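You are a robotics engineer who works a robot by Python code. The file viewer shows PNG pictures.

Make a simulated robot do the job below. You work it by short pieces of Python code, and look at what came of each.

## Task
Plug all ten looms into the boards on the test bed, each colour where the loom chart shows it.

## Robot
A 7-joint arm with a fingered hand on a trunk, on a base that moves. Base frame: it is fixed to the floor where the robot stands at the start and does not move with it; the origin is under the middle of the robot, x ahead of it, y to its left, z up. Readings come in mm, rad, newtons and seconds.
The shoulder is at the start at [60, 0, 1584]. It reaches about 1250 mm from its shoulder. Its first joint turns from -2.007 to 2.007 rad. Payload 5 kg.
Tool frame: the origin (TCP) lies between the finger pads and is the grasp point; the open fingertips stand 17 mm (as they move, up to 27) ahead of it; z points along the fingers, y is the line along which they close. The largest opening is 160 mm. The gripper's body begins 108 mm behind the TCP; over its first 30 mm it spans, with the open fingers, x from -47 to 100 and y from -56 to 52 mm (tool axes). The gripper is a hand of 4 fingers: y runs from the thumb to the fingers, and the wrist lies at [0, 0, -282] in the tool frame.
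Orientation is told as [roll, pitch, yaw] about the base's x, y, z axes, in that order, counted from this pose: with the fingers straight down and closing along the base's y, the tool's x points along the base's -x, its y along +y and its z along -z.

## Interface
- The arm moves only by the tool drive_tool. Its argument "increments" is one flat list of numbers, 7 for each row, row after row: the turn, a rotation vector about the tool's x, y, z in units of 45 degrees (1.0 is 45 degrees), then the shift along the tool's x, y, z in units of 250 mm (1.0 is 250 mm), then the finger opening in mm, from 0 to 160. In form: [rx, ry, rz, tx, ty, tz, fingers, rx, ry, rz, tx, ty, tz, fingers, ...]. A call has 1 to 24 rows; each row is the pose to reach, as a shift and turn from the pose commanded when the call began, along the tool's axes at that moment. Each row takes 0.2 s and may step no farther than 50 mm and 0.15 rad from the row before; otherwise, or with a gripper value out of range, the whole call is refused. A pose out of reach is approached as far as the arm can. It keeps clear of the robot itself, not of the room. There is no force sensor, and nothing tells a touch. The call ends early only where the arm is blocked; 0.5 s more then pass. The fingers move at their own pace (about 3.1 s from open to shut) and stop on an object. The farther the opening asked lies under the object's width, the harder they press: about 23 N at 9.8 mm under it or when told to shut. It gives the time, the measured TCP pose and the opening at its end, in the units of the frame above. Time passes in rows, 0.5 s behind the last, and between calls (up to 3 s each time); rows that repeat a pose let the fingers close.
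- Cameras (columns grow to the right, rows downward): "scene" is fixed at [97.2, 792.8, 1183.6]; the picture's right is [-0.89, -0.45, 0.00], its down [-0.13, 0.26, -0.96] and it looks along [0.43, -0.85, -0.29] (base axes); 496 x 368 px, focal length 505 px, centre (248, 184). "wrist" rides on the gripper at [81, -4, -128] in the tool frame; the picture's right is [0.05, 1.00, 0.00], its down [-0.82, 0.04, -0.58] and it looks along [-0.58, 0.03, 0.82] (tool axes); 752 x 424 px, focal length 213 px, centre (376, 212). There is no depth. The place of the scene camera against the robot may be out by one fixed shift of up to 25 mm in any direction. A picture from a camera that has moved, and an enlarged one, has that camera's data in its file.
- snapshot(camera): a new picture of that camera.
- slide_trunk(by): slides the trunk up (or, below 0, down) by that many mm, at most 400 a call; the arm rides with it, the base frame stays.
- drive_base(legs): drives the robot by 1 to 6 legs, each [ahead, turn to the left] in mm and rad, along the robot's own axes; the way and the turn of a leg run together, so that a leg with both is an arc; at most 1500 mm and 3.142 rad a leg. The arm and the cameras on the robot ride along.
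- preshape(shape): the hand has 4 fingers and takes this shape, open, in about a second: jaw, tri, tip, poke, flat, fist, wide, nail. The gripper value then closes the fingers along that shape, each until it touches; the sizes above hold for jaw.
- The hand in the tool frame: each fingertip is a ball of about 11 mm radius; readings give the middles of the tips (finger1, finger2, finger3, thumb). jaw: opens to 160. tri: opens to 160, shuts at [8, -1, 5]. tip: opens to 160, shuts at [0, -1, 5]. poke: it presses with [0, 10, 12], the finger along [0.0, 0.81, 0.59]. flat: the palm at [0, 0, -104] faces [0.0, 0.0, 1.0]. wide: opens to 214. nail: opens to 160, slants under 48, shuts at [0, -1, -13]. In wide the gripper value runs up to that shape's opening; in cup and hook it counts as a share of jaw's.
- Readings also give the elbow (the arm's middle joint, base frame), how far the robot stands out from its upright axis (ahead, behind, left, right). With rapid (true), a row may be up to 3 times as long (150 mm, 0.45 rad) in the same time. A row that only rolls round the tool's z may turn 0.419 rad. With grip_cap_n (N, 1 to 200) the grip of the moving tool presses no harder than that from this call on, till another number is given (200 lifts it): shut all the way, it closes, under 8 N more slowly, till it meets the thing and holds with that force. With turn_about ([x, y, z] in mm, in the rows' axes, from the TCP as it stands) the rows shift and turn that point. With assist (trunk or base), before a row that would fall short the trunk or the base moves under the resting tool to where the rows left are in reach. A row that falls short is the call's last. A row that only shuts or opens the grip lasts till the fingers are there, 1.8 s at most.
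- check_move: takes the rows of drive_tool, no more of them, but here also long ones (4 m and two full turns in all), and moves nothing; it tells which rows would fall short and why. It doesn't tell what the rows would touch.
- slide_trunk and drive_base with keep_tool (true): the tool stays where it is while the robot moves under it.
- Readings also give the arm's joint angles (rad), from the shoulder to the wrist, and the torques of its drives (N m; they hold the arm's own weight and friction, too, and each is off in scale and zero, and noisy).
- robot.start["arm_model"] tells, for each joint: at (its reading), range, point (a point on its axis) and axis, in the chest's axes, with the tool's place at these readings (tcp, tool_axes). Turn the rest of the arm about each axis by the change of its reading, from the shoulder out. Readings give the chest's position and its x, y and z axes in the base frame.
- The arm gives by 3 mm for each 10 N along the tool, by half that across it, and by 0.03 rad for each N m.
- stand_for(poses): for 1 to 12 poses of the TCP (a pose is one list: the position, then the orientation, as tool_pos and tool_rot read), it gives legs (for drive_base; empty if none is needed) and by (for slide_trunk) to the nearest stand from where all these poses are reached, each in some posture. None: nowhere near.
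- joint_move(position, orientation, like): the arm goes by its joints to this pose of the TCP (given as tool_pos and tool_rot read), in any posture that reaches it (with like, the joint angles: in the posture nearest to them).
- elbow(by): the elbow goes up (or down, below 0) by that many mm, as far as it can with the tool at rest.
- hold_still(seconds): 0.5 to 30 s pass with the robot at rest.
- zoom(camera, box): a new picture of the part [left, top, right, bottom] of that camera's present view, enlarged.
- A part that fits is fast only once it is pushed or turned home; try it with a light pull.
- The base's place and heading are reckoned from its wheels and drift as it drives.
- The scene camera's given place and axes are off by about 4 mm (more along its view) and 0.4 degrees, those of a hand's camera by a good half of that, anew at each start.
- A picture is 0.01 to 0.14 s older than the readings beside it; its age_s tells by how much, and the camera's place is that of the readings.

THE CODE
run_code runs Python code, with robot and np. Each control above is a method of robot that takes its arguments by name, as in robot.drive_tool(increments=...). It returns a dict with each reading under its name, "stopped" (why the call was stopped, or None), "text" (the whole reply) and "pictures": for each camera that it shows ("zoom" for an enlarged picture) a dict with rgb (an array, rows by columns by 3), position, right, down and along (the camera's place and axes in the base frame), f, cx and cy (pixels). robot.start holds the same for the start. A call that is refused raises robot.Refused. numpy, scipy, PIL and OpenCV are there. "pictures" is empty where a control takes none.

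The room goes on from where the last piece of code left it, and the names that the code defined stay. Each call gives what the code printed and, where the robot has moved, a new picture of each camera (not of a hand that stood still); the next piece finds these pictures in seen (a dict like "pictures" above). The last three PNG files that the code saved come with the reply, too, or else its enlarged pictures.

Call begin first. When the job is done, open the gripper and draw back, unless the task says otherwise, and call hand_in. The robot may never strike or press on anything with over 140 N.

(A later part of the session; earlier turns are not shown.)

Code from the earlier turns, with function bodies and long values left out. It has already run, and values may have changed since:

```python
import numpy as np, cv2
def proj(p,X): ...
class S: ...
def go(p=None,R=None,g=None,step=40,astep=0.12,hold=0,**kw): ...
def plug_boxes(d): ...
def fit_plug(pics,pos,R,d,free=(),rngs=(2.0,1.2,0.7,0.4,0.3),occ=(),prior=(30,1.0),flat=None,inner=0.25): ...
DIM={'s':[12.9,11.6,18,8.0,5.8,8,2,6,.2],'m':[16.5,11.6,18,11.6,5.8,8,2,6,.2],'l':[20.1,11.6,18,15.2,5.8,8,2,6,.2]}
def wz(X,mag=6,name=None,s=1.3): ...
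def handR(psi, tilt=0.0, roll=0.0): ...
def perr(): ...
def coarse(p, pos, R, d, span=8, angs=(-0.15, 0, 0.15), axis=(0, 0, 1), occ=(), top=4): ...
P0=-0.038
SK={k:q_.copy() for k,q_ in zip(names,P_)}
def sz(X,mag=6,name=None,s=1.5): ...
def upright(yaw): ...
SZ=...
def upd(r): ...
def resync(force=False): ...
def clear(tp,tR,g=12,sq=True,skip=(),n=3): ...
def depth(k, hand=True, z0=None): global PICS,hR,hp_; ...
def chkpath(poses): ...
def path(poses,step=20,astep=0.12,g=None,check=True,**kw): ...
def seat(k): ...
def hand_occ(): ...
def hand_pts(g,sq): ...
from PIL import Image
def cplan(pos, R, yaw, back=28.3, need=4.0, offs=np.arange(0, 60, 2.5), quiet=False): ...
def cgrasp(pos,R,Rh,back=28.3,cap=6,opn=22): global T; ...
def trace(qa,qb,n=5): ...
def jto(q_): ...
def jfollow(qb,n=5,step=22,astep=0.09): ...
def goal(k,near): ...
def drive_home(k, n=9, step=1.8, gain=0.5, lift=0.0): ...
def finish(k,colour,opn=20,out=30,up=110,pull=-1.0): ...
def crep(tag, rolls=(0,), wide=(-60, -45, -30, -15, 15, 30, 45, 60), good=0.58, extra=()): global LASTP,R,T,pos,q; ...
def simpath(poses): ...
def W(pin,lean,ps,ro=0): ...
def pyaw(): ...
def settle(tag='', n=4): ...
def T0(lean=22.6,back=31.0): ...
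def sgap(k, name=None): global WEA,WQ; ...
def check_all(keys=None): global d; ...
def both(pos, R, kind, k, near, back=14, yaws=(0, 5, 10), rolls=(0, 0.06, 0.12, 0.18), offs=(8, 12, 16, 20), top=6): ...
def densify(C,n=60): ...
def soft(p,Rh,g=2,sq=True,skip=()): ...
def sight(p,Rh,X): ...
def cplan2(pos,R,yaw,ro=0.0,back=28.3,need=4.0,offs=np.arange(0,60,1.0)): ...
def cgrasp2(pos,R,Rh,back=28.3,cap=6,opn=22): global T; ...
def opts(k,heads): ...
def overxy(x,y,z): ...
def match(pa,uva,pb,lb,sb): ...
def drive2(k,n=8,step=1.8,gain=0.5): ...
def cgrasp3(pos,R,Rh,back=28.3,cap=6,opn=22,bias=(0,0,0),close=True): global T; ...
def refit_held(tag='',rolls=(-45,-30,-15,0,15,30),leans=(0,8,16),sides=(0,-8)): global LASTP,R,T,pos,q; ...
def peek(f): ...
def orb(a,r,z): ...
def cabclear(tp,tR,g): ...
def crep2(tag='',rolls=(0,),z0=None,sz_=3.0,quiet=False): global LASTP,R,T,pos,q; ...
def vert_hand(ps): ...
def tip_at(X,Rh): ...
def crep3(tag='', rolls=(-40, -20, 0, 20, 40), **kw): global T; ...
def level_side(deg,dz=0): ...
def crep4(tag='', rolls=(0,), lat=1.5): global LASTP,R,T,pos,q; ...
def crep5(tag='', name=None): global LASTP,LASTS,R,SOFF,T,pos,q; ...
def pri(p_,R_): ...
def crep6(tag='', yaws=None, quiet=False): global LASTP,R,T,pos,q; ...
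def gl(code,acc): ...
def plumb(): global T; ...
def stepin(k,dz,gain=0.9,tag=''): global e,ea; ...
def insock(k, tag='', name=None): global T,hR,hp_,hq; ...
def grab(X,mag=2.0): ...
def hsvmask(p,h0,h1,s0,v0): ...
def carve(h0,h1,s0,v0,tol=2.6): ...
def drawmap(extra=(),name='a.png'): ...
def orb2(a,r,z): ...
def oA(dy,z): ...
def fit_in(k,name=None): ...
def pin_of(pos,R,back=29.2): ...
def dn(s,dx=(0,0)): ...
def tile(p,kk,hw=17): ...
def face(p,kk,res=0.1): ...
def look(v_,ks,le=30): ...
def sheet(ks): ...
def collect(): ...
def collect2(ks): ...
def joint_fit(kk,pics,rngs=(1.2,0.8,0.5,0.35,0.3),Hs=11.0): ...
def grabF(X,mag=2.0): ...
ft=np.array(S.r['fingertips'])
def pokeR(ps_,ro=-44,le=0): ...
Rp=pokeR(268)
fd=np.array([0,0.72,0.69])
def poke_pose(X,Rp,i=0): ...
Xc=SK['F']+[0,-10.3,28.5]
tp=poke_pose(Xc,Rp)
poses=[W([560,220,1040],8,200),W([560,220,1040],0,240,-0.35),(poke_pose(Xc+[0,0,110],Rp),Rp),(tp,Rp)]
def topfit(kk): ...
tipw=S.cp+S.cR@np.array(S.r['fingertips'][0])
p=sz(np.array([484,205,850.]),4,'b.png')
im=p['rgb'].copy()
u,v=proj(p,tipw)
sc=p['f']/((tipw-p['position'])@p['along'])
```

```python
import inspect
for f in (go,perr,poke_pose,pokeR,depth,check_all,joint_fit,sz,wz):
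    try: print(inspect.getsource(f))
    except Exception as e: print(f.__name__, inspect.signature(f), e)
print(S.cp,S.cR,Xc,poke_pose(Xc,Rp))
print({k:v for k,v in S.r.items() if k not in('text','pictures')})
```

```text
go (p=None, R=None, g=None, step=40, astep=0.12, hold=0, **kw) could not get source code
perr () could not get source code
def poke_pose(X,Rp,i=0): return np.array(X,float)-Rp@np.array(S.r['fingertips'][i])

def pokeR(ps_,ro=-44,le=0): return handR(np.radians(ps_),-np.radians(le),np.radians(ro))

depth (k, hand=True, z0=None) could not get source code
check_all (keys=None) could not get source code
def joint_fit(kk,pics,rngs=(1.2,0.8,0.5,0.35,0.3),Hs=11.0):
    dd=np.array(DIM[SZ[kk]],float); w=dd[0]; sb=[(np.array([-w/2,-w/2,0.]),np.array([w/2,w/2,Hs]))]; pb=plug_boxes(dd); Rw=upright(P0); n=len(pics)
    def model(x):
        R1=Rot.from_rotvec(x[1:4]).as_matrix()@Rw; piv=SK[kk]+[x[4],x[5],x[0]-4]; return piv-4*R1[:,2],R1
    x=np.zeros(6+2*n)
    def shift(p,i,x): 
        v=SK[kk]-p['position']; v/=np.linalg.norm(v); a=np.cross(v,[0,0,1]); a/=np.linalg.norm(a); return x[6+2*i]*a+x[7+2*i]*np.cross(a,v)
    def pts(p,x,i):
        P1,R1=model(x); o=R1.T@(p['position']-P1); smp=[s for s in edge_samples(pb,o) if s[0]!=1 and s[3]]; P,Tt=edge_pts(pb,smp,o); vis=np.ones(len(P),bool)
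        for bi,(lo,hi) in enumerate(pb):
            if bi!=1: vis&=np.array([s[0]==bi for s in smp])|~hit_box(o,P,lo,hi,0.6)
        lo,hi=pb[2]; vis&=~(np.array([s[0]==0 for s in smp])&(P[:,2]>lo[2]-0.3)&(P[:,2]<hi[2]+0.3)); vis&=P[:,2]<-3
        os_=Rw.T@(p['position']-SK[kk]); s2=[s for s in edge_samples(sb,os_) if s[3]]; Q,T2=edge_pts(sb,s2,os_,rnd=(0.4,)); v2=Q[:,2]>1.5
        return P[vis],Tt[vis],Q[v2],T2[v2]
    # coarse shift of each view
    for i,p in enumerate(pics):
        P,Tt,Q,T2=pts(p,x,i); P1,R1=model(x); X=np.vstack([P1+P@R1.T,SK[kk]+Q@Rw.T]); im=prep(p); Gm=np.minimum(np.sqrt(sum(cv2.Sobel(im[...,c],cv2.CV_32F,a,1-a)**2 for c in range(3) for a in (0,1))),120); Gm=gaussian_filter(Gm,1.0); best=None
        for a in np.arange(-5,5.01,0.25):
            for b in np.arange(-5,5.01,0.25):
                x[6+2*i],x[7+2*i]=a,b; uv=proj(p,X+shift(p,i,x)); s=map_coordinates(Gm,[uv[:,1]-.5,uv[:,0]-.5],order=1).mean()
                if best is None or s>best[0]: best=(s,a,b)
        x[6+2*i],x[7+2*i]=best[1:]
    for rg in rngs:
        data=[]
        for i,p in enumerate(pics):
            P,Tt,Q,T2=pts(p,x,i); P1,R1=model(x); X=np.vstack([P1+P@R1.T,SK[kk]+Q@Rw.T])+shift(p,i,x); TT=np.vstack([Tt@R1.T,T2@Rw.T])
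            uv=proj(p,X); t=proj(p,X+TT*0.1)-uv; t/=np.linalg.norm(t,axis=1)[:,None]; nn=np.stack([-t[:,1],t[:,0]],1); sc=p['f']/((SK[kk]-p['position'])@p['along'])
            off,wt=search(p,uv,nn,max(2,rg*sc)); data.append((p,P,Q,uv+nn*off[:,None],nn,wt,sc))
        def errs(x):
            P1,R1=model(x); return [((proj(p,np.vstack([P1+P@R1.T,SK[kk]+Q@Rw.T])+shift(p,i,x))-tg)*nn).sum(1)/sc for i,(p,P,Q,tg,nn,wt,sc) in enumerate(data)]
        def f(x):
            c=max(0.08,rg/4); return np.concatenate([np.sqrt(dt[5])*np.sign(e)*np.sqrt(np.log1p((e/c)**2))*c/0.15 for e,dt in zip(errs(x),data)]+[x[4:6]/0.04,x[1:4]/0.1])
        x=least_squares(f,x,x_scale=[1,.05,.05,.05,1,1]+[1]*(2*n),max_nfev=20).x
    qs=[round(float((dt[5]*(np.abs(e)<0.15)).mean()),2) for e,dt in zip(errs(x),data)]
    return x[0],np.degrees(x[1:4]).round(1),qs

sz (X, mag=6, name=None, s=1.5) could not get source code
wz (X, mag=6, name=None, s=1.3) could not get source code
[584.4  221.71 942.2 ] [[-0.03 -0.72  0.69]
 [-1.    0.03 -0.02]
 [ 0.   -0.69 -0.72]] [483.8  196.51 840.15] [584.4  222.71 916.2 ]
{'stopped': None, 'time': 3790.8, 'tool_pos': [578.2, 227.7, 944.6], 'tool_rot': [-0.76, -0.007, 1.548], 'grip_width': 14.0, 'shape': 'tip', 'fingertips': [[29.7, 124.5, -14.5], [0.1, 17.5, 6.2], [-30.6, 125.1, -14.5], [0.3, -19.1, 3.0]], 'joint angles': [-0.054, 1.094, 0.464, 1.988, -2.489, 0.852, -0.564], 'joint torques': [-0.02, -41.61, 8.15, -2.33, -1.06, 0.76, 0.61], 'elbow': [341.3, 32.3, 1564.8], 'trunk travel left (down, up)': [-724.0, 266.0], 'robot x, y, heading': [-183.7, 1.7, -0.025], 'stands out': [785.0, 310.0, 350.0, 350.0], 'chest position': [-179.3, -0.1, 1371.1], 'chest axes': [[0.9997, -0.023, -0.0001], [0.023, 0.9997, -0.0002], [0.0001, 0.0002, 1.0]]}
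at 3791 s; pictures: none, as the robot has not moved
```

```python
upd(robot.hold_still(seconds=0.5))
print(perr())
sz(SK['F']+[0,0,35],4,'a.png'); wz(SK['F']+[0,0,20],4,'b.png')
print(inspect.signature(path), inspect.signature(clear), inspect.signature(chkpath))
```

```text
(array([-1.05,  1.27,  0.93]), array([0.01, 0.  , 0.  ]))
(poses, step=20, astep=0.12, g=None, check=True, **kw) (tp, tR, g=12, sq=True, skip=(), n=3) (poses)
at 3791 s; pictures: scene, wrist, a.png, b.png
```

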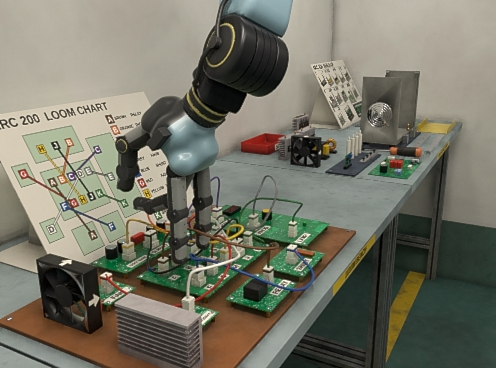

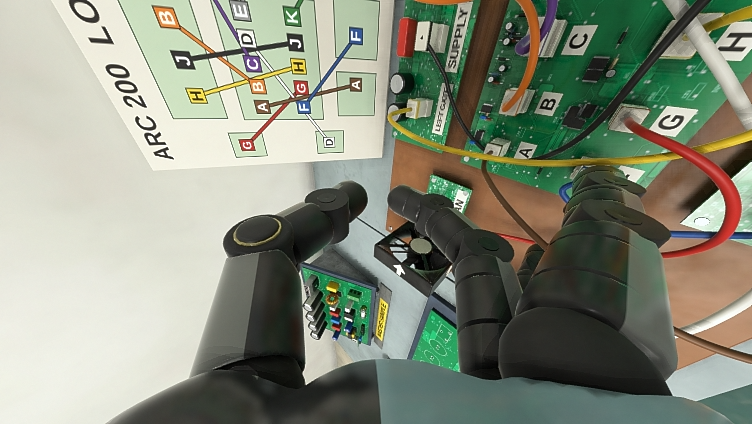

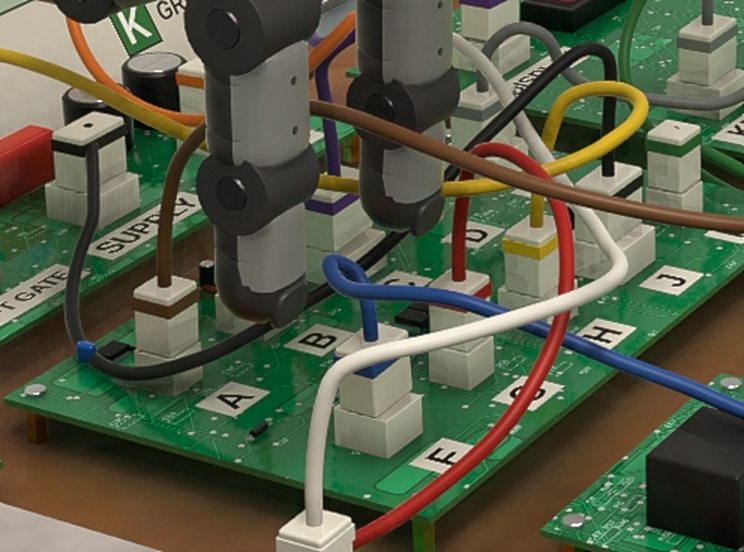

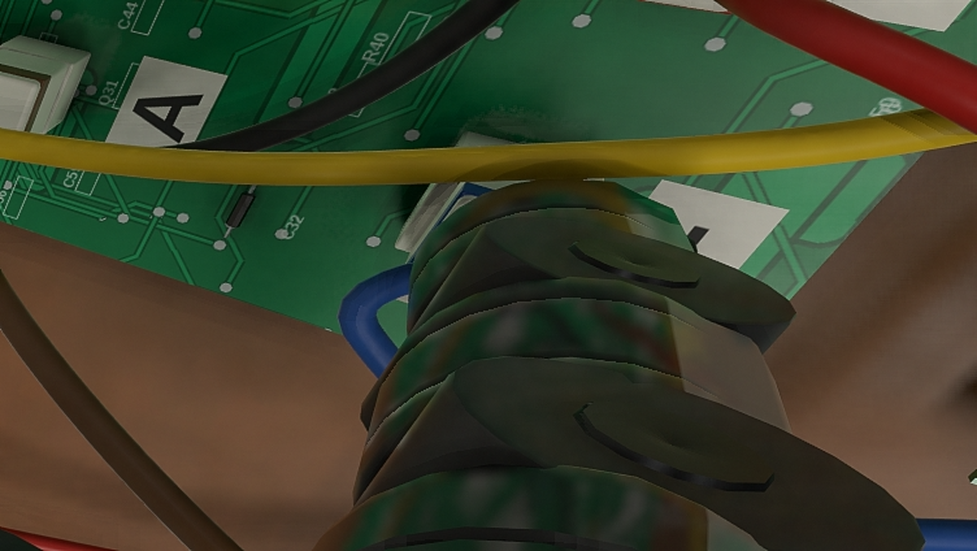

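```python
Xa=Xc+[0.7,-1.7,0]
tp=poke_pose(Xa+[0,0,5],Rp)
print(clear(tp,Rp,g=14,skip=('Fplug',)))
go(tp,Rp,step=5,skip=('Fplug',),contact=True)
upd(robot.hold_still(seconds=0.5))
print(perr())
sz(SK['F']+[0,0,25],6,'a.png'); wz(SK['F']+[0,0,15],4,'b.png')
```

```text
[(23.0, 'idle+30', 'Aplug'), (27.8, 'idle+30', 'Bplug'), (31.5, 'idle+30', 'Gplug')]
t 3792.5 pos [584.33 221.94 919.64] err [-0.77  0.93 -1.56] g 14.0
(array([-0.87,  1.03, -1.26]), array([0.01, 0.  , 0.  ]))
at 3793 s; pictures: scene, wrist, a.png, b.png
```

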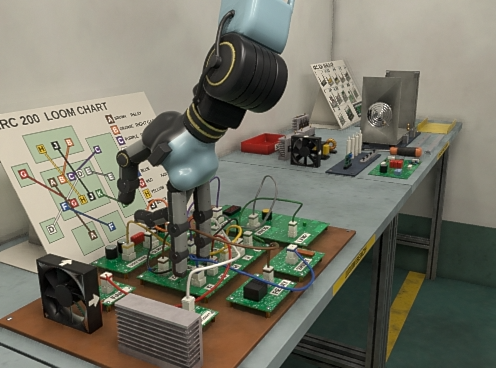

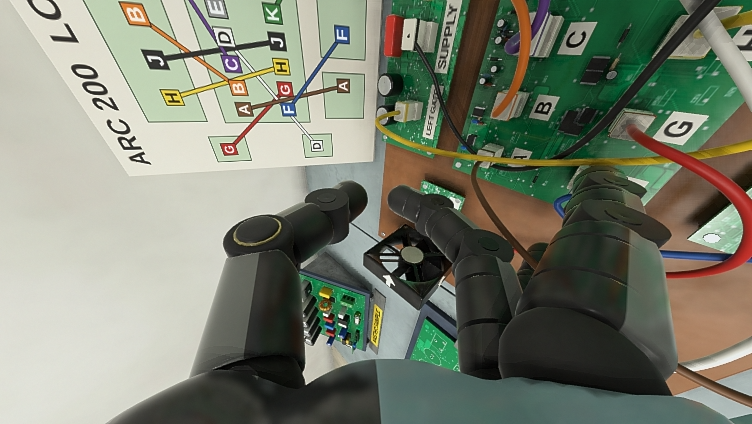

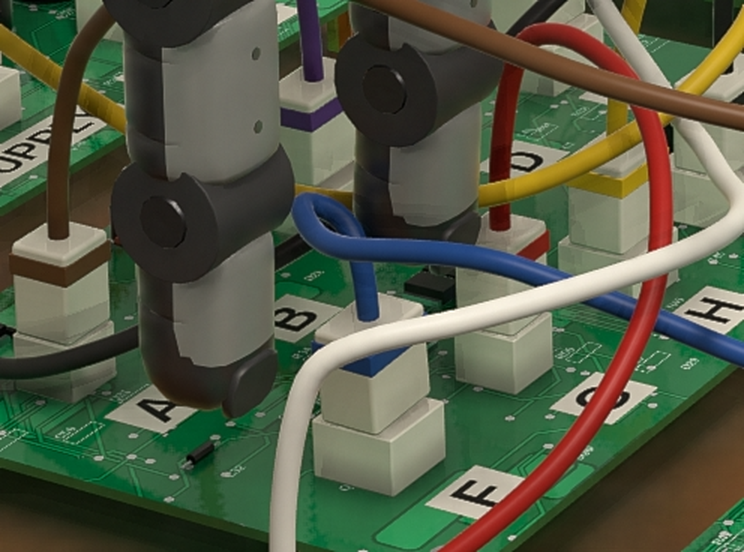

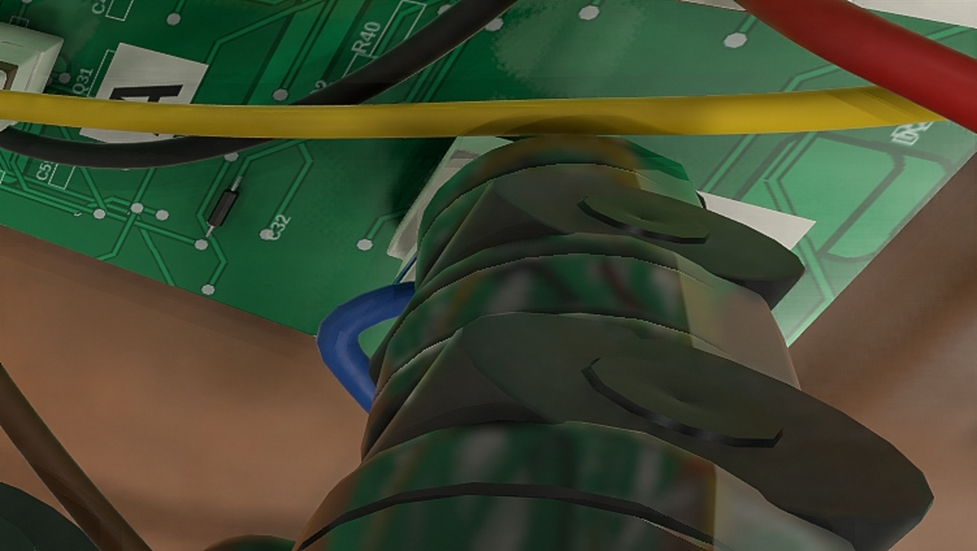

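```python
G0=perr()[0]
print('depth0',depth('F',hand=False))
for dz in (3,1.5,0.3,-0.9):
    go(poke_pose(Xa+[0,0,dz],Rp),Rp,step=2,skip=('Fplug',),contact=True,quiet=True)
    upd(robot.hold_still(seconds=0.5))
    print(dz,(perr()[0]-G0).round(2),perr()[1].round(3),S.r['fingertips'][0],np.round(S.r['joint torques'],1))
print('depth',depth('F',hand=False))
sz(SK['F']+[0,0,20],8,'a.png')
```

```text
depth0 (np.float64(-8.5), np.float64(1.56))
3 [-0.79  0.21  0.8 ] [0.01 0.01 0.01] [29.7, 124.5, -14.5] [  0.4 -41.8   8.4  -1.9  -1.2   0.8   0.6]
1.5 [ 0.1 -1.3  0.6] [0.01 0.01 0.01] [29.7, 124.5, -14.5] [  0.2 -41.3   8.7  -2.7  -1.2   0.7   0.8]
0.3 [0.42 0.59 1.4 ] [0.01 0.01 0.01] [29.7, 124.5, -14.5] [  0.5 -42.5   8.9  -2.4  -1.1   0.7   0.7]
-0.9 [ 0.91 -0.01  2.2 ] [0.01 0.01 0.01] [29.7, 124.5, -14.5] [ -0.  -41.5   7.8  -1.8  -1.1   0.7   0.7]
depth (np.float64(-8.5), np.float64(1.57))
at 3797 s; pictures: scene, wrist, a.png
```

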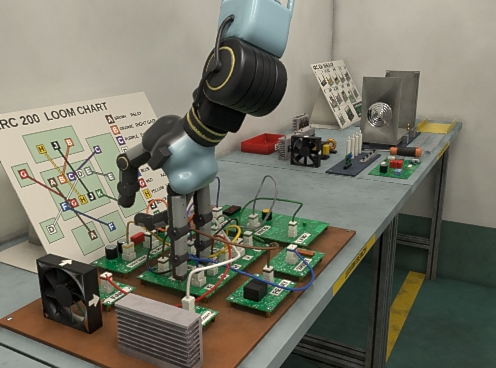

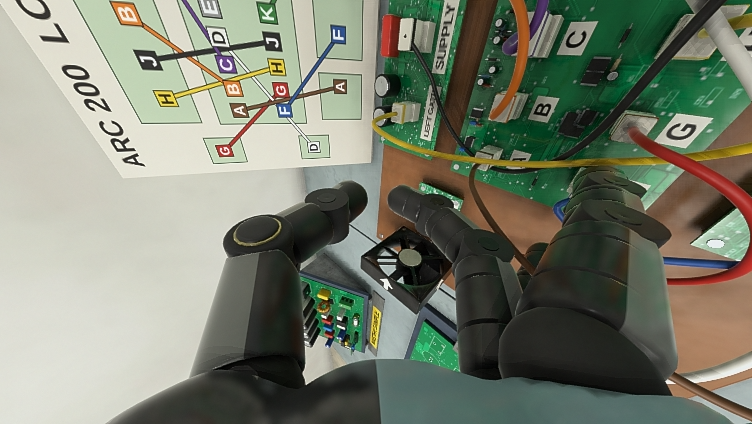

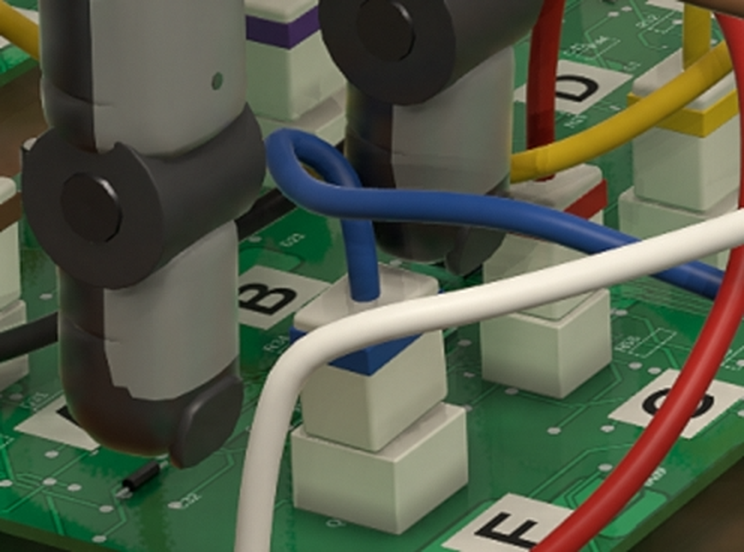

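```python
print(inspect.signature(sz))
r=sz(SK['F']+[0,0,22],10,'a.png')
print(type(r))
try:
    print(r.keys())
except Exception as e: print(e)
print(SZ['F'],DIM[SZ['F']], plug_boxes(np.array(DIM[SZ['F']],float)))
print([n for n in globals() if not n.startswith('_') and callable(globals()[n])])
```

```text
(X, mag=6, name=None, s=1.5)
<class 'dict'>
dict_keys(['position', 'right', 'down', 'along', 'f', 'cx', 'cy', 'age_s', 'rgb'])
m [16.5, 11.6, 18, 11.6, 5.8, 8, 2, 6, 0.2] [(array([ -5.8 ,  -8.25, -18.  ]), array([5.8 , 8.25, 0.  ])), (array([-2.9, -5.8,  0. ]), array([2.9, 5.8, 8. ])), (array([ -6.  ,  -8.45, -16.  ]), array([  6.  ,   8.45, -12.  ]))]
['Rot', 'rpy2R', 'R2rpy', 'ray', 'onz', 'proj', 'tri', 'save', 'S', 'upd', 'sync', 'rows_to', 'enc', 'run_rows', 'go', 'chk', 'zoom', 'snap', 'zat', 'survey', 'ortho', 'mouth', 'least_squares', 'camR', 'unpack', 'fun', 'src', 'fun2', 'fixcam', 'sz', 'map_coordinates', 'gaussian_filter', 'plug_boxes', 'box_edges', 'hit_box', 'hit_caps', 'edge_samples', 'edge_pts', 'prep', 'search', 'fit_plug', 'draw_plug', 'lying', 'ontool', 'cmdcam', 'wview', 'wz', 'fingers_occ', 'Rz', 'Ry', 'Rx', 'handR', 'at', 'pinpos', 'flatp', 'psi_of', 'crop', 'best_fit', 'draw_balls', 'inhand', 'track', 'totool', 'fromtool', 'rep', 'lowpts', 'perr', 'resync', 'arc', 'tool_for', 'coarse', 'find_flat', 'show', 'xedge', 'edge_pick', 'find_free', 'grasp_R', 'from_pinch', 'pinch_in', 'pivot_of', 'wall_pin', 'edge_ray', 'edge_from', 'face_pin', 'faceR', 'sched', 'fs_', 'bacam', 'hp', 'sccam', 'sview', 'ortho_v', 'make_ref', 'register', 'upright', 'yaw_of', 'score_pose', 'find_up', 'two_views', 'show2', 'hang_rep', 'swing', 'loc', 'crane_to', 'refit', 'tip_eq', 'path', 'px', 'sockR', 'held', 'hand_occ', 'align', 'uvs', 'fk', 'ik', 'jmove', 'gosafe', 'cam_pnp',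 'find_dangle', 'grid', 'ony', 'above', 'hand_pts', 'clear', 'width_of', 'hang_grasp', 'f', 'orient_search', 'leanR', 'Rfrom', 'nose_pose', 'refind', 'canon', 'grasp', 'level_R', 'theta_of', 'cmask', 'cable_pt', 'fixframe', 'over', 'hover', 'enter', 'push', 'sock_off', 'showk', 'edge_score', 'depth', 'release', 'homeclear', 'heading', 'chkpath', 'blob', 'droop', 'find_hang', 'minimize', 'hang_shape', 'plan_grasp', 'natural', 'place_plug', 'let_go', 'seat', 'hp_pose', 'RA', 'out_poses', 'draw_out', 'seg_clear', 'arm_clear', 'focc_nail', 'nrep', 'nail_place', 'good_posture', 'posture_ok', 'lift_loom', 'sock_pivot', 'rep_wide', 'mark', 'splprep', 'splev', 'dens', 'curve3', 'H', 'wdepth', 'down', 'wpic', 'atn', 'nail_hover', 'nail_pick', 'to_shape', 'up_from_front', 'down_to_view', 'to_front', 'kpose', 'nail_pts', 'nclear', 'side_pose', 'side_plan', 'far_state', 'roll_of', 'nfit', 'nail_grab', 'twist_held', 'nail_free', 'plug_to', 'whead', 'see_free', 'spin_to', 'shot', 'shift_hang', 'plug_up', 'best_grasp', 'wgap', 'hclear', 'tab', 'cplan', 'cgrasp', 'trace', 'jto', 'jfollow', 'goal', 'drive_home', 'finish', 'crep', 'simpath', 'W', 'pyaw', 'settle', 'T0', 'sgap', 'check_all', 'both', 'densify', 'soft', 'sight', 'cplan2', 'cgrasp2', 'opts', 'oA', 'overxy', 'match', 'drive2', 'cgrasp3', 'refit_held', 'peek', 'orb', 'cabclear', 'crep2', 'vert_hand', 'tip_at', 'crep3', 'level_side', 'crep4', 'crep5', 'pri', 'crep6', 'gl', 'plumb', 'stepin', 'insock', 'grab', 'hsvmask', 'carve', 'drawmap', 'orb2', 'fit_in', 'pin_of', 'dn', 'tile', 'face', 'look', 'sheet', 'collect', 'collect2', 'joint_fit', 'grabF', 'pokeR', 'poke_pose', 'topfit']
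at 3797 s; pictures: a.png
```

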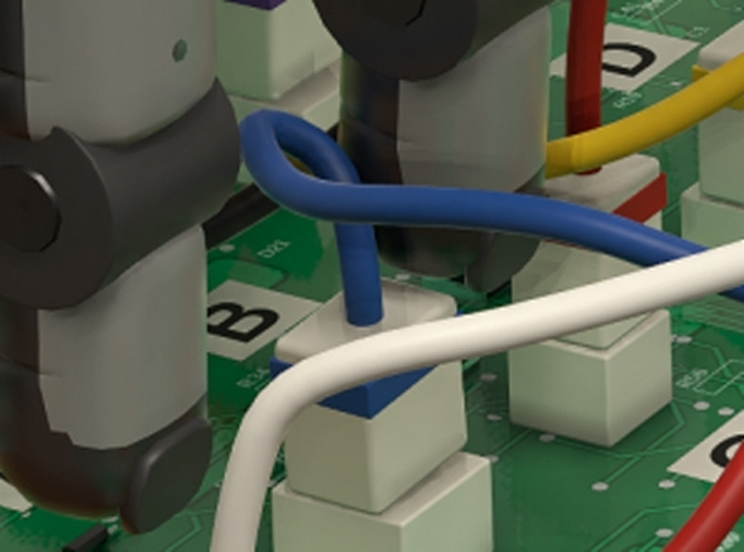

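```python
ims=[]
for dz in (-2.1,-3.3):
    go(poke_pose(Xa+[0,0.6,dz],Rp),Rp,step=2,skip=('Fplug',),contact=True,quiet=True)
    upd(robot.hold_still(seconds=0.5))
    print(dz,(perr()[0]-G0).round(2),perr()[1].round(3),S.r['fingertips'][0],np.round(S.r['joint torques'],1))
    sz(SK['F']+[0,0,15],10,'a%d.png'%len(ims)); ims.append(1)
print('depth',depth('F',hand=False))
```

```text
-2.1 [0.63 0.09 1.1 ] [0.   0.01 0.01] [29.7, 124.5, -14.5] [ -0.4 -41.5   9.1  -2.1  -1.1   0.6   0.8]
-3.3 [-0.67  0.4   2.3 ] [0.   0.01 0.  ] [30.1, 123.2, -14.7] [  0.4 -40.9   8.1  -2.3  -1.1   0.7   0.8]
depth (np.float64(-8.75), np.float64(1.6))
at 3799 s; pictures: scene, wrist, a0.png, a1.png
```

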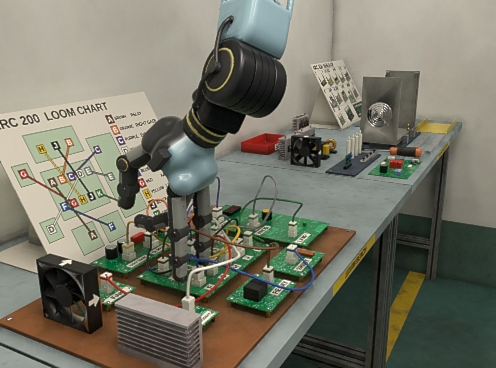

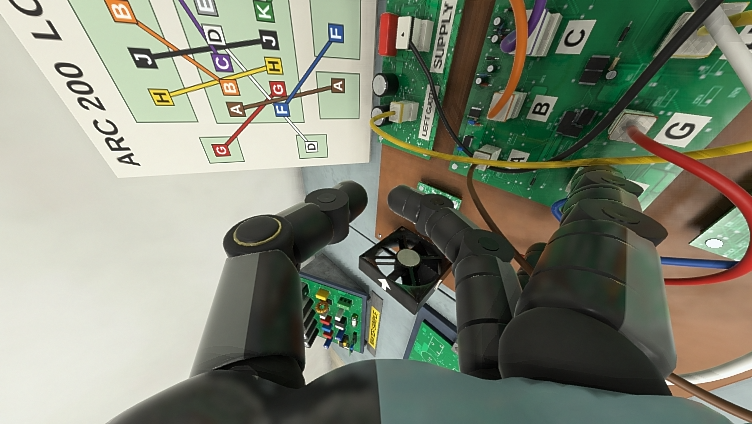

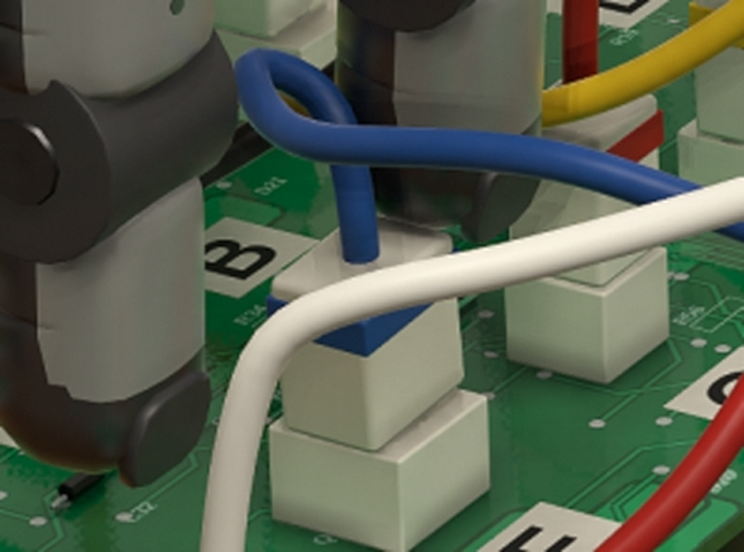

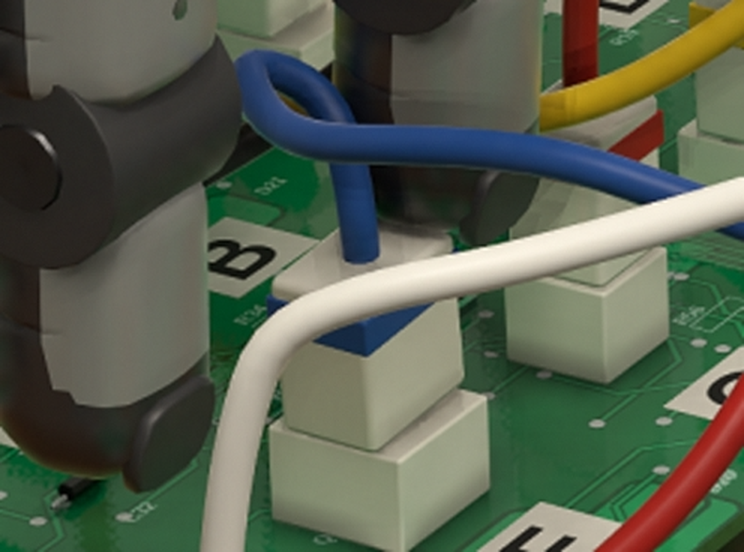

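```python
n=0
for dz in (-4.3,-5.3,-6.3):
    go(poke_pose(Xa+[0,0.6,dz],Rp),Rp,step=2,skip=('Fplug',),contact=True,quiet=True)
    upd(robot.hold_still(seconds=0.5))
    e=perr()[0]-G0
    tipw=S.cp+perr()[0]+S.cR@np.array(S.r['fingertips'][0])
    print(dz,e.round(2),perr()[1].round(3),S.r['fingertips'][0],tipw.round(1),np.round(S.r['joint torques'],1),depth('F',hand=False))
    sz(SK['F']+[0,0,15],10,'a%d.png'%n); n+=1
    if e[2]>5.5: break
```

```text
-4.3 [ 0.22 -0.63  2.04] [0.   0.01 0.01] [30.6, 124.0, -13.2] [484.3 195.3 835. ] [ -0.5 -38.6   8.9  -1.1  -1.    0.1   0.9] (np.float64(-8.75), np.float64(1.68))
-5.3 [ 0.86 -1.55  1.71] [-0.    0.01  0.01] [29.9, 126.1, -15.6] [481.3 195.7 835.6] [ -1.  -39.1   9.5  -1.   -1.   -0.1   1. ] (np.float64(-9.0), np.float64(1.7))
-6.3 [-2.   -2.24  1.78] [ 0.    0.02 -0.  ] [30.0, 126.8, -17.2] [480.  194.2 835. ] [  0.3 -43.7   8.5  -4.5  -1.8   1.3   0.8] (np.float64(-6.0), np.float64(1.33))
at 3804 s; pictures: scene, wrist, a0.png, a1.png, a2.png
```

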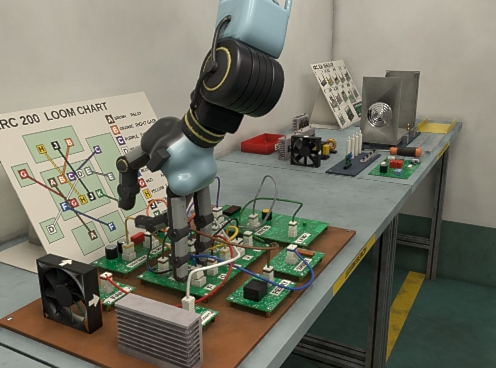

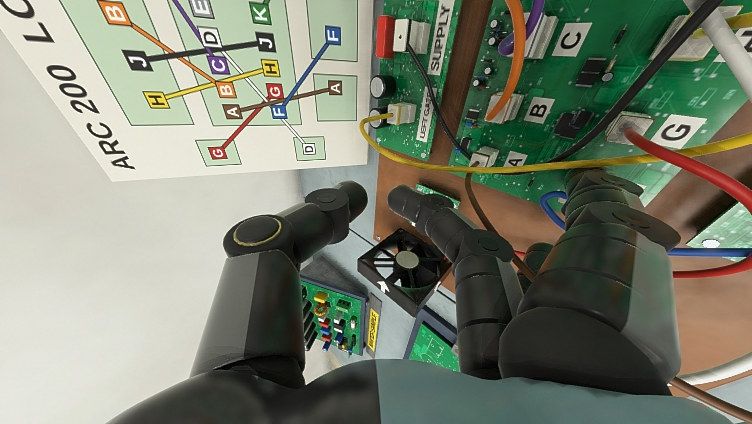

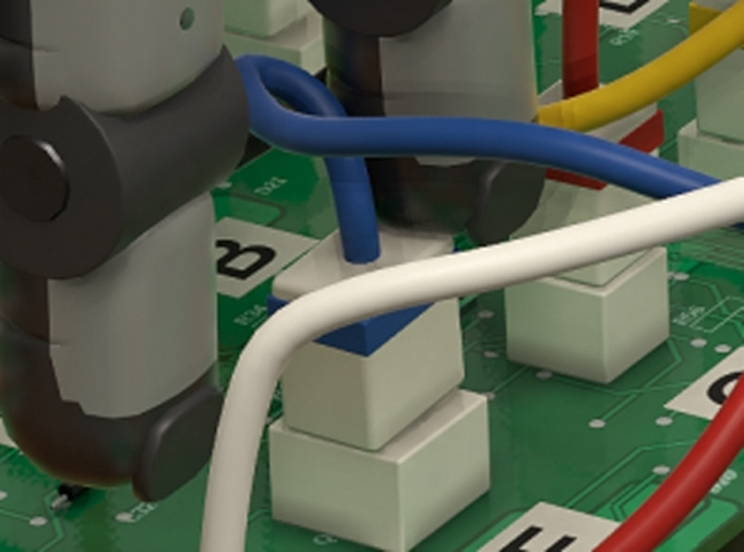

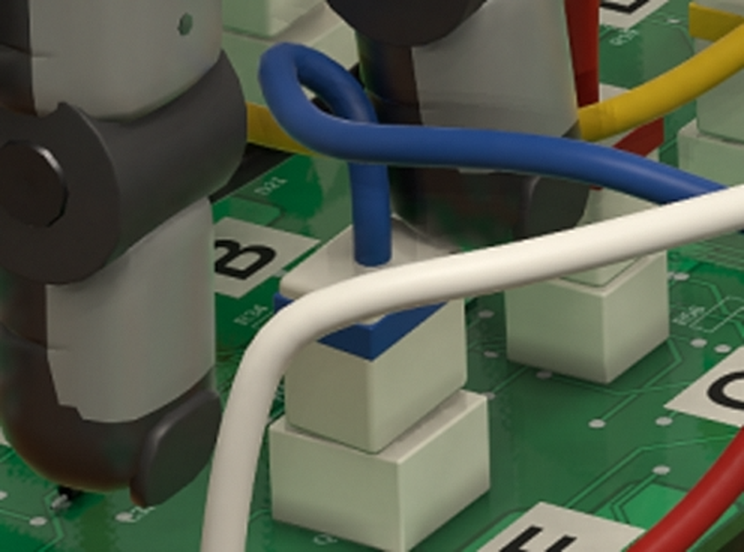

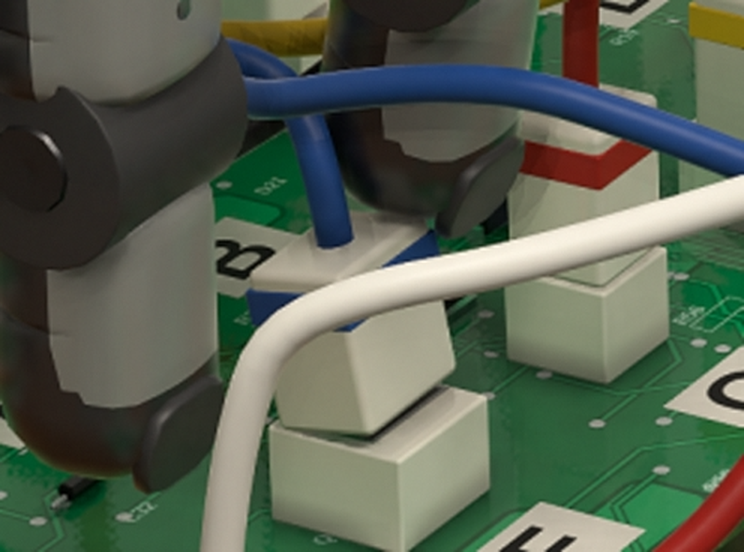

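```python
for i in range(3):
    upd(robot.hold_still(seconds=0.5))
    e=perr()[0]-G0
    tipw=S.cp+perr()[0]+S.cR@np.array(S.r['fingertips'][0])
    print(e.round(2),perr()[1].round(3),S.r['fingertips'][0],tipw.round(1),np.round(S.r['joint torques'],1),depth('F',hand=False))
    sz(SK['F']+[0,0,15],10,'a%d.png'%i)
```

```text
[-1.9  -1.84  2.28] [-0.    0.02  0.  ] [30.0, 120.0, -11.5] [489.  194.2 836.2] [ -0.4 -42.1   8.8  -4.3  -1.6   0.8   1. ] (np.float64(-7.75), np.float64(1.31))
[-0.88 -0.45  2.28] [-0.    0.02  0.  ] [30.6, 120.2, -10.5] [490.5 195.  835.3] [  0.4 -40.6   8.6  -3.4  -1.5   0.8   1. ] (np.float64(-4.75), np.float64(1.31))
[-0.59 -0.76  2.18] [0.   0.02 0.  ] [30.4, 120.6, -10.6] [490.4 194.9 835. ] [ -0.4 -39.8   9.5  -2.8  -1.2   0.5   1. ] (np.float64(-7.5), np.float64(1.32))
at 3805 s; pictures: scene, wrist, a0.png, a1.png, a2.png
```

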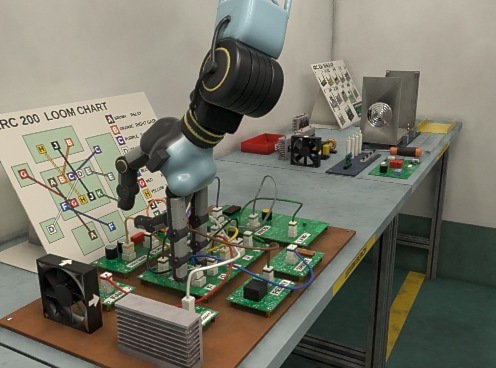

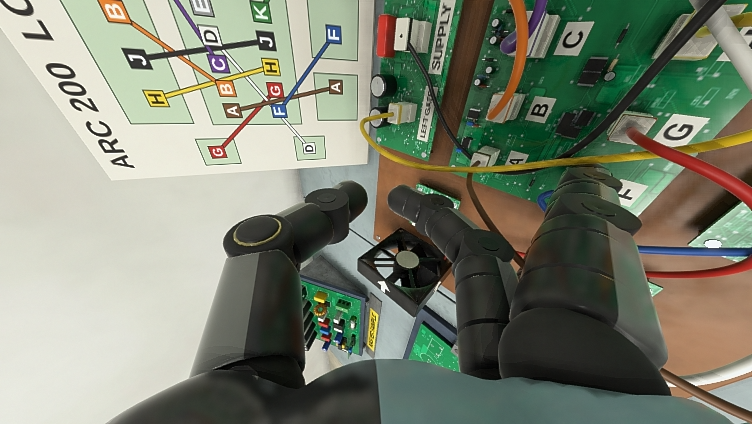

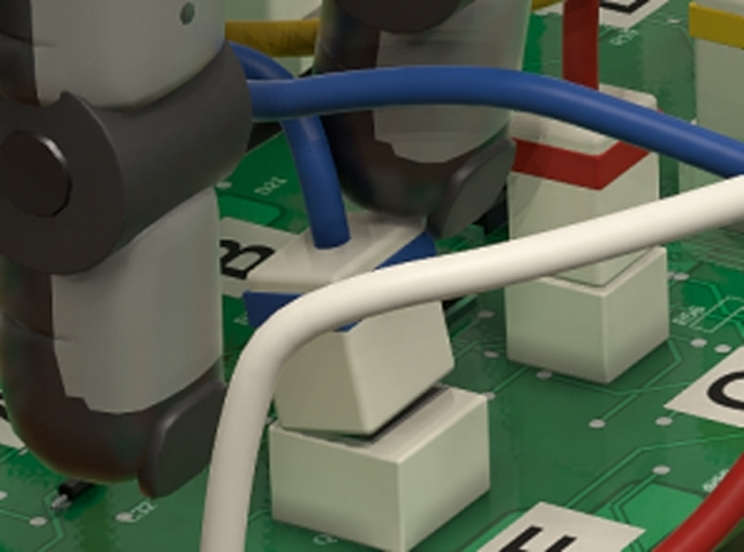

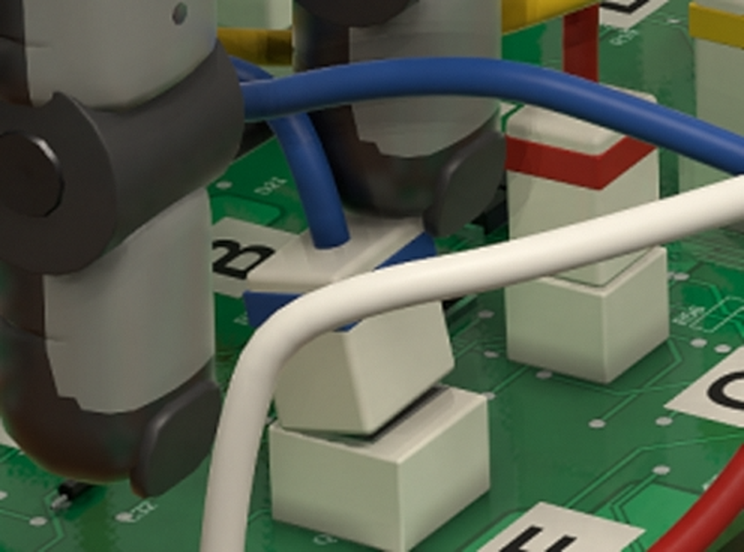

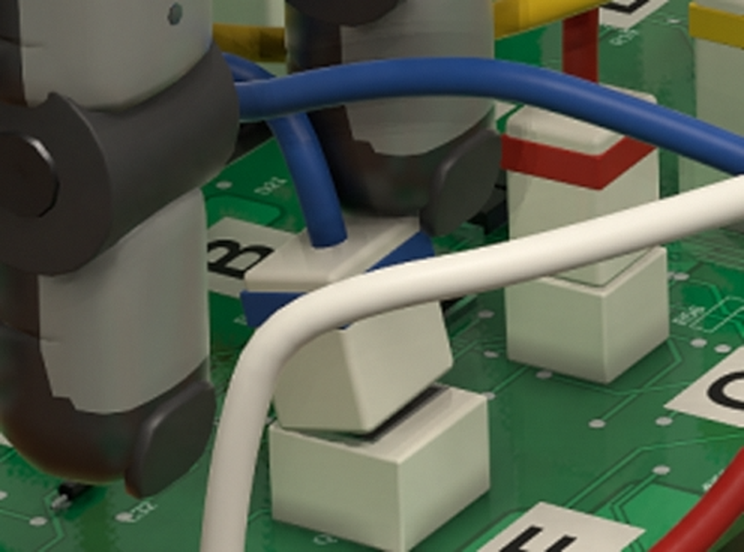

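```python
n=0
for off in ([-1.5,0,-5.8],[-3,-0.5,-5.3],[-4,-1,-4.8]):
    go(poke_pose(Xa+off,Rp),Rp,step=2,skip=('Fplug',),contact=True,quiet=True)
    e=perr()[0]-G0
    tipw=S.cp+perr()[0]+S.cR@np.array(S.r['fingertips'][0])
    print(off,S.cp.round(1),e.round(2),perr()[1].round(3),S.r['fingertips'][0],tipw.round(1),np.round(S.r['joint torques'],1),depth('F',hand=False))
    sz(SK['F']+[0,0,15],10,'a%d.png'%n); n+=1
    break
```

```text
[-1.5, 0, -5.8] [578.1 221.9 910.5] [ 0.11 -1.23  2.88] [0.   0.01 0.  ] [30.1, 125.5, -16.2] [474.8 195.2 836.6] [ -0.7 -39.7   9.2  -1.1  -1.1   0.4   0.9] (np.float64(-8.5), np.float64(1.67))
at 3807 s; pictures: scene, wrist, a0.png
```

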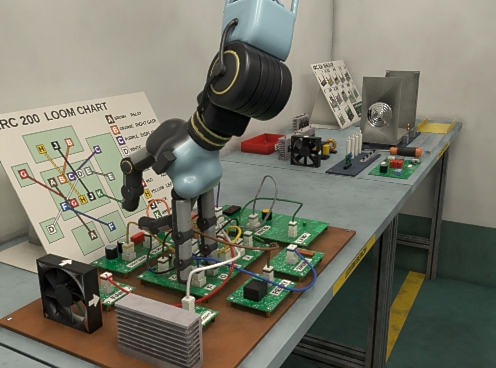

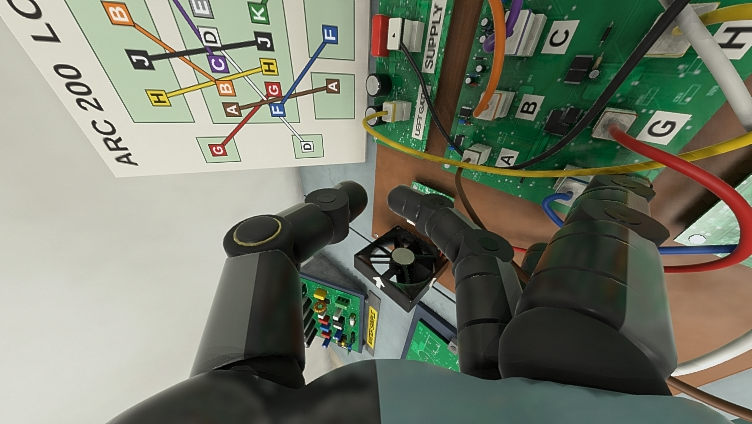

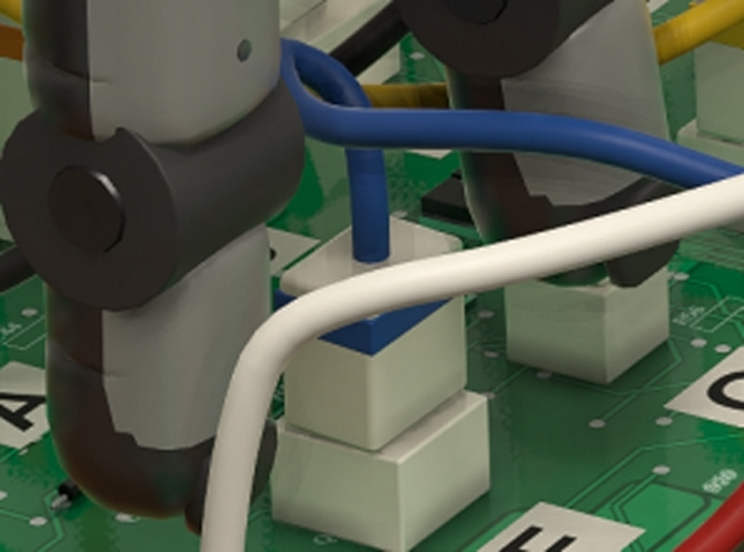

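```python
FT0=np.array([29.7,124.5,-14.5])
def poke_pose(X,Rp,ft=FT0): return np.array(X,float)-Rp@ft
p=S.cp.copy()
go(p+[-1,-1,3],Rp,step=2,skip=('Fplug',),contact=True,quiet=True)
go(p+[-1,-1,14],Rp,step=4,skip=('Fplug',),contact=True,quiet=True)
upd(robot.hold_still(seconds=0.5))
print(perr(),S.r['fingertips'][0],depth('F',hand=False))
a=sz(SK['F']+[0,0,15],10,'a0.png'); b=wz(SK['F']+[0,0,10],6,'a1.png')
```

```text
(array([-0.21,  1.02,  1.51]), array([ 0.,  0., -0.])) [30.1, 119.2, -10.5] (np.float64(-7.5), np.float64(1.61))
at 3810 s; pictures: scene, wrist, a0.png, a1.png
```

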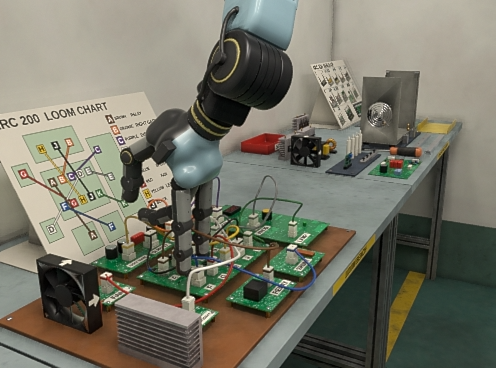

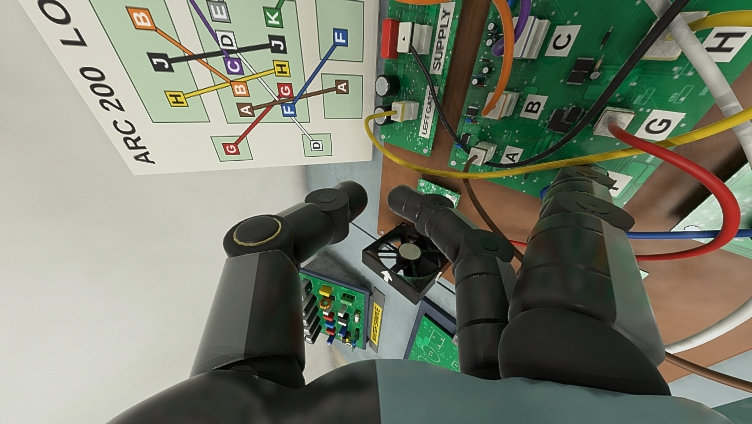

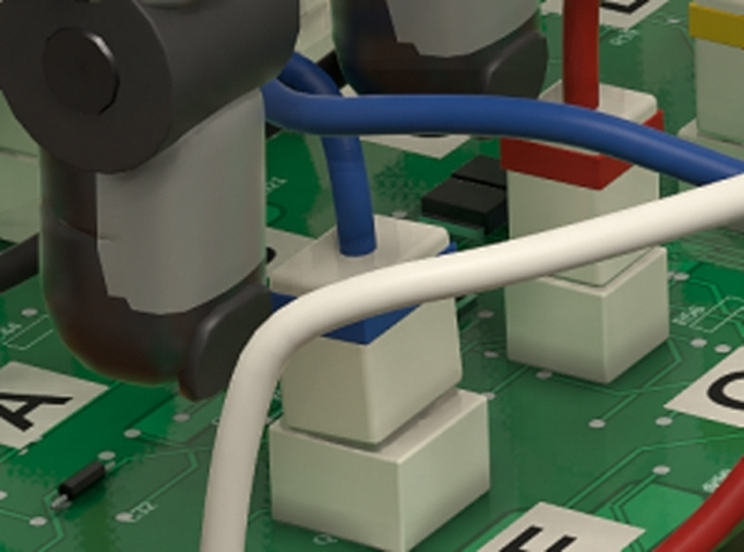

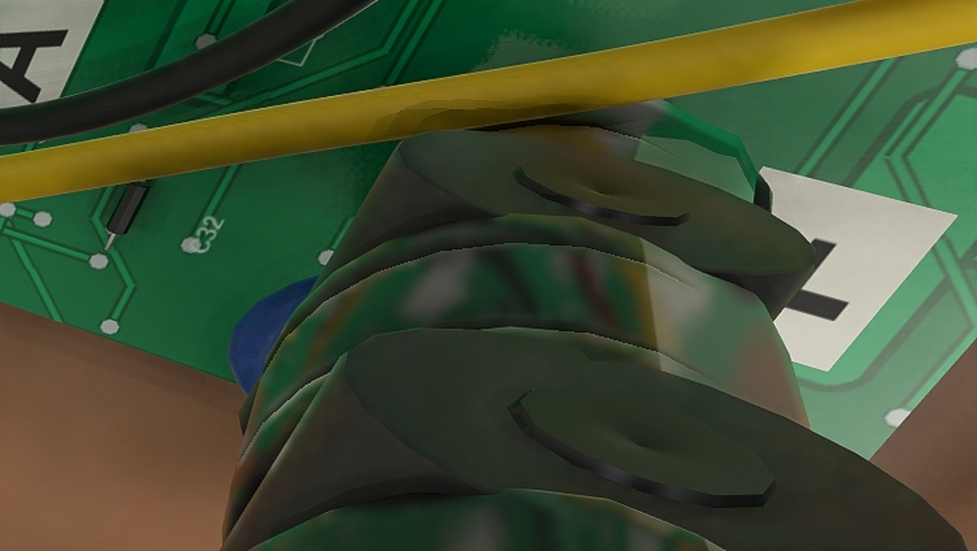

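```python
for i in range(3):
    upd(robot.hold_still(seconds=1.0))
    print(perr()[0],S.r['fingertips'],S.r['grip_width'],depth('F',hand=False))
a=sz(SK['F']+[0,0,30],6,'a0.png')
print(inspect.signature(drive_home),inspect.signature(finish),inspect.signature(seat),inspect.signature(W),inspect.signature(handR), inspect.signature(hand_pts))
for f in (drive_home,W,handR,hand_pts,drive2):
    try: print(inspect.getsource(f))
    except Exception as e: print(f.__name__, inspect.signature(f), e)
```

```text
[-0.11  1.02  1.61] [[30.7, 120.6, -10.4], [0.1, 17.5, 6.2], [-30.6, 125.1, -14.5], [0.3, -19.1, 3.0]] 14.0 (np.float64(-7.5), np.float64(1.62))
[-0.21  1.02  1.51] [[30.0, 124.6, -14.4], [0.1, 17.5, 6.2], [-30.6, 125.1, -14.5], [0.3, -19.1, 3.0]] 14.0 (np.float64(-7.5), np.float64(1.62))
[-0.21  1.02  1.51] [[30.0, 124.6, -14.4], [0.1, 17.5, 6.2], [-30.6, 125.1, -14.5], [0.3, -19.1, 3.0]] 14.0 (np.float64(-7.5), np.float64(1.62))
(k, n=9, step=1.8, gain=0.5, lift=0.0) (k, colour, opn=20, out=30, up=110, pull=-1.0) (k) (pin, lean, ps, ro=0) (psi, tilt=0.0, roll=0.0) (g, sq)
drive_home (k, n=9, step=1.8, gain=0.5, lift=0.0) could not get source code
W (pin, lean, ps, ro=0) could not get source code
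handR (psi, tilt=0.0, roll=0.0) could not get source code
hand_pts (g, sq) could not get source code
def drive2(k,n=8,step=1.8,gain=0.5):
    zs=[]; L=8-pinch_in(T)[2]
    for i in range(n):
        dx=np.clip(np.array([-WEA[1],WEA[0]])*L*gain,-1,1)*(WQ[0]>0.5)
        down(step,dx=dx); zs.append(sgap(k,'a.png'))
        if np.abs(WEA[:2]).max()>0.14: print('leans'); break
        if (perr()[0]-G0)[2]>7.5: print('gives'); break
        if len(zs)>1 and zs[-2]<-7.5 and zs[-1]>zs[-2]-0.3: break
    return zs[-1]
at 3813 s; pictures: scene, wrist, a0.png
```

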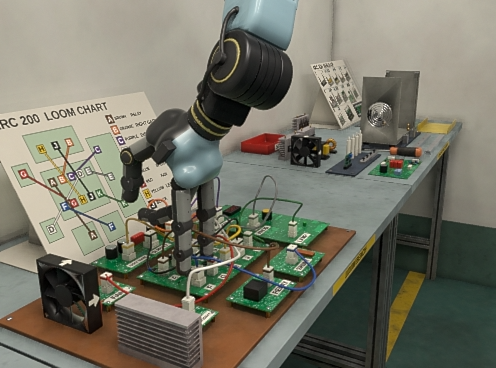

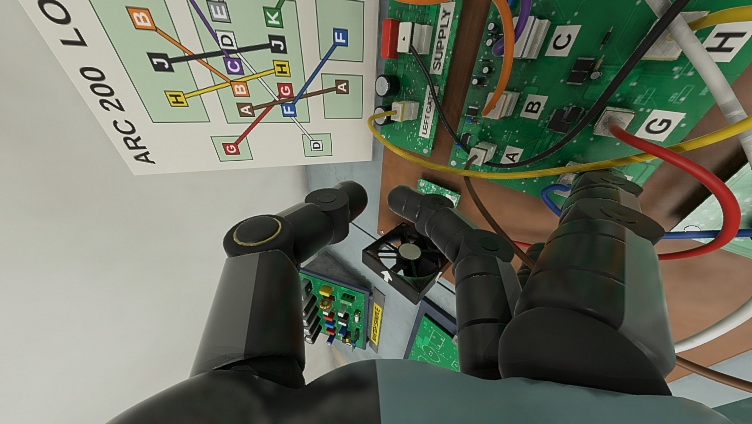

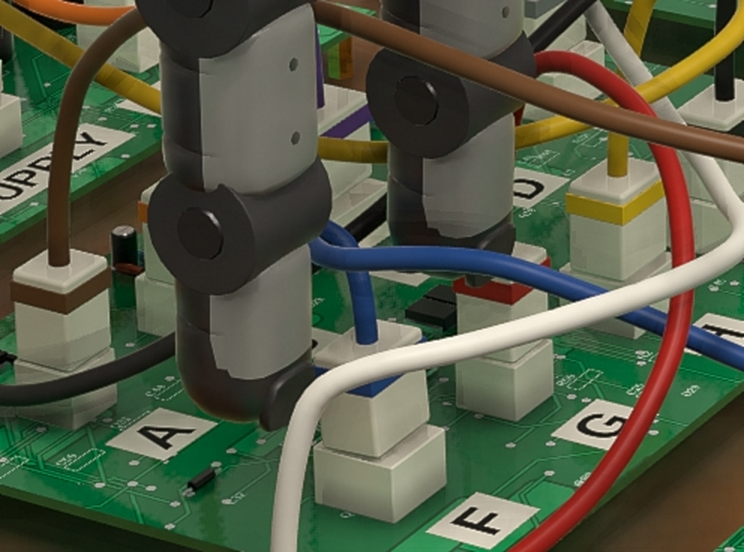

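```python
go(poke_pose(Xa+[-0.3,0.6,8],Rp),Rp,step=4,skip=('Fplug',),contact=True,quiet=True)
go(poke_pose(Xa+[-0.3,0.6,2.5],Rp),Rp,step=3,skip=('Fplug',),contact=True,quiet=True)
upd(robot.hold_still(seconds=1.5))
print(perr(),S.r['fingertips'][0],depth('F',hand=False))
a=sz(SK['F']+[0,0,15],10,'a0.png')
```

```text
(array([-1.57,  0.54,  0.43]), array([ 0.01,  0.01, -0.  ])) [30.4, 124.1, -15.0] (np.float64(-7.5), np.float64(1.65))
at 3816 s; pictures: scene, wrist, a0.png
```

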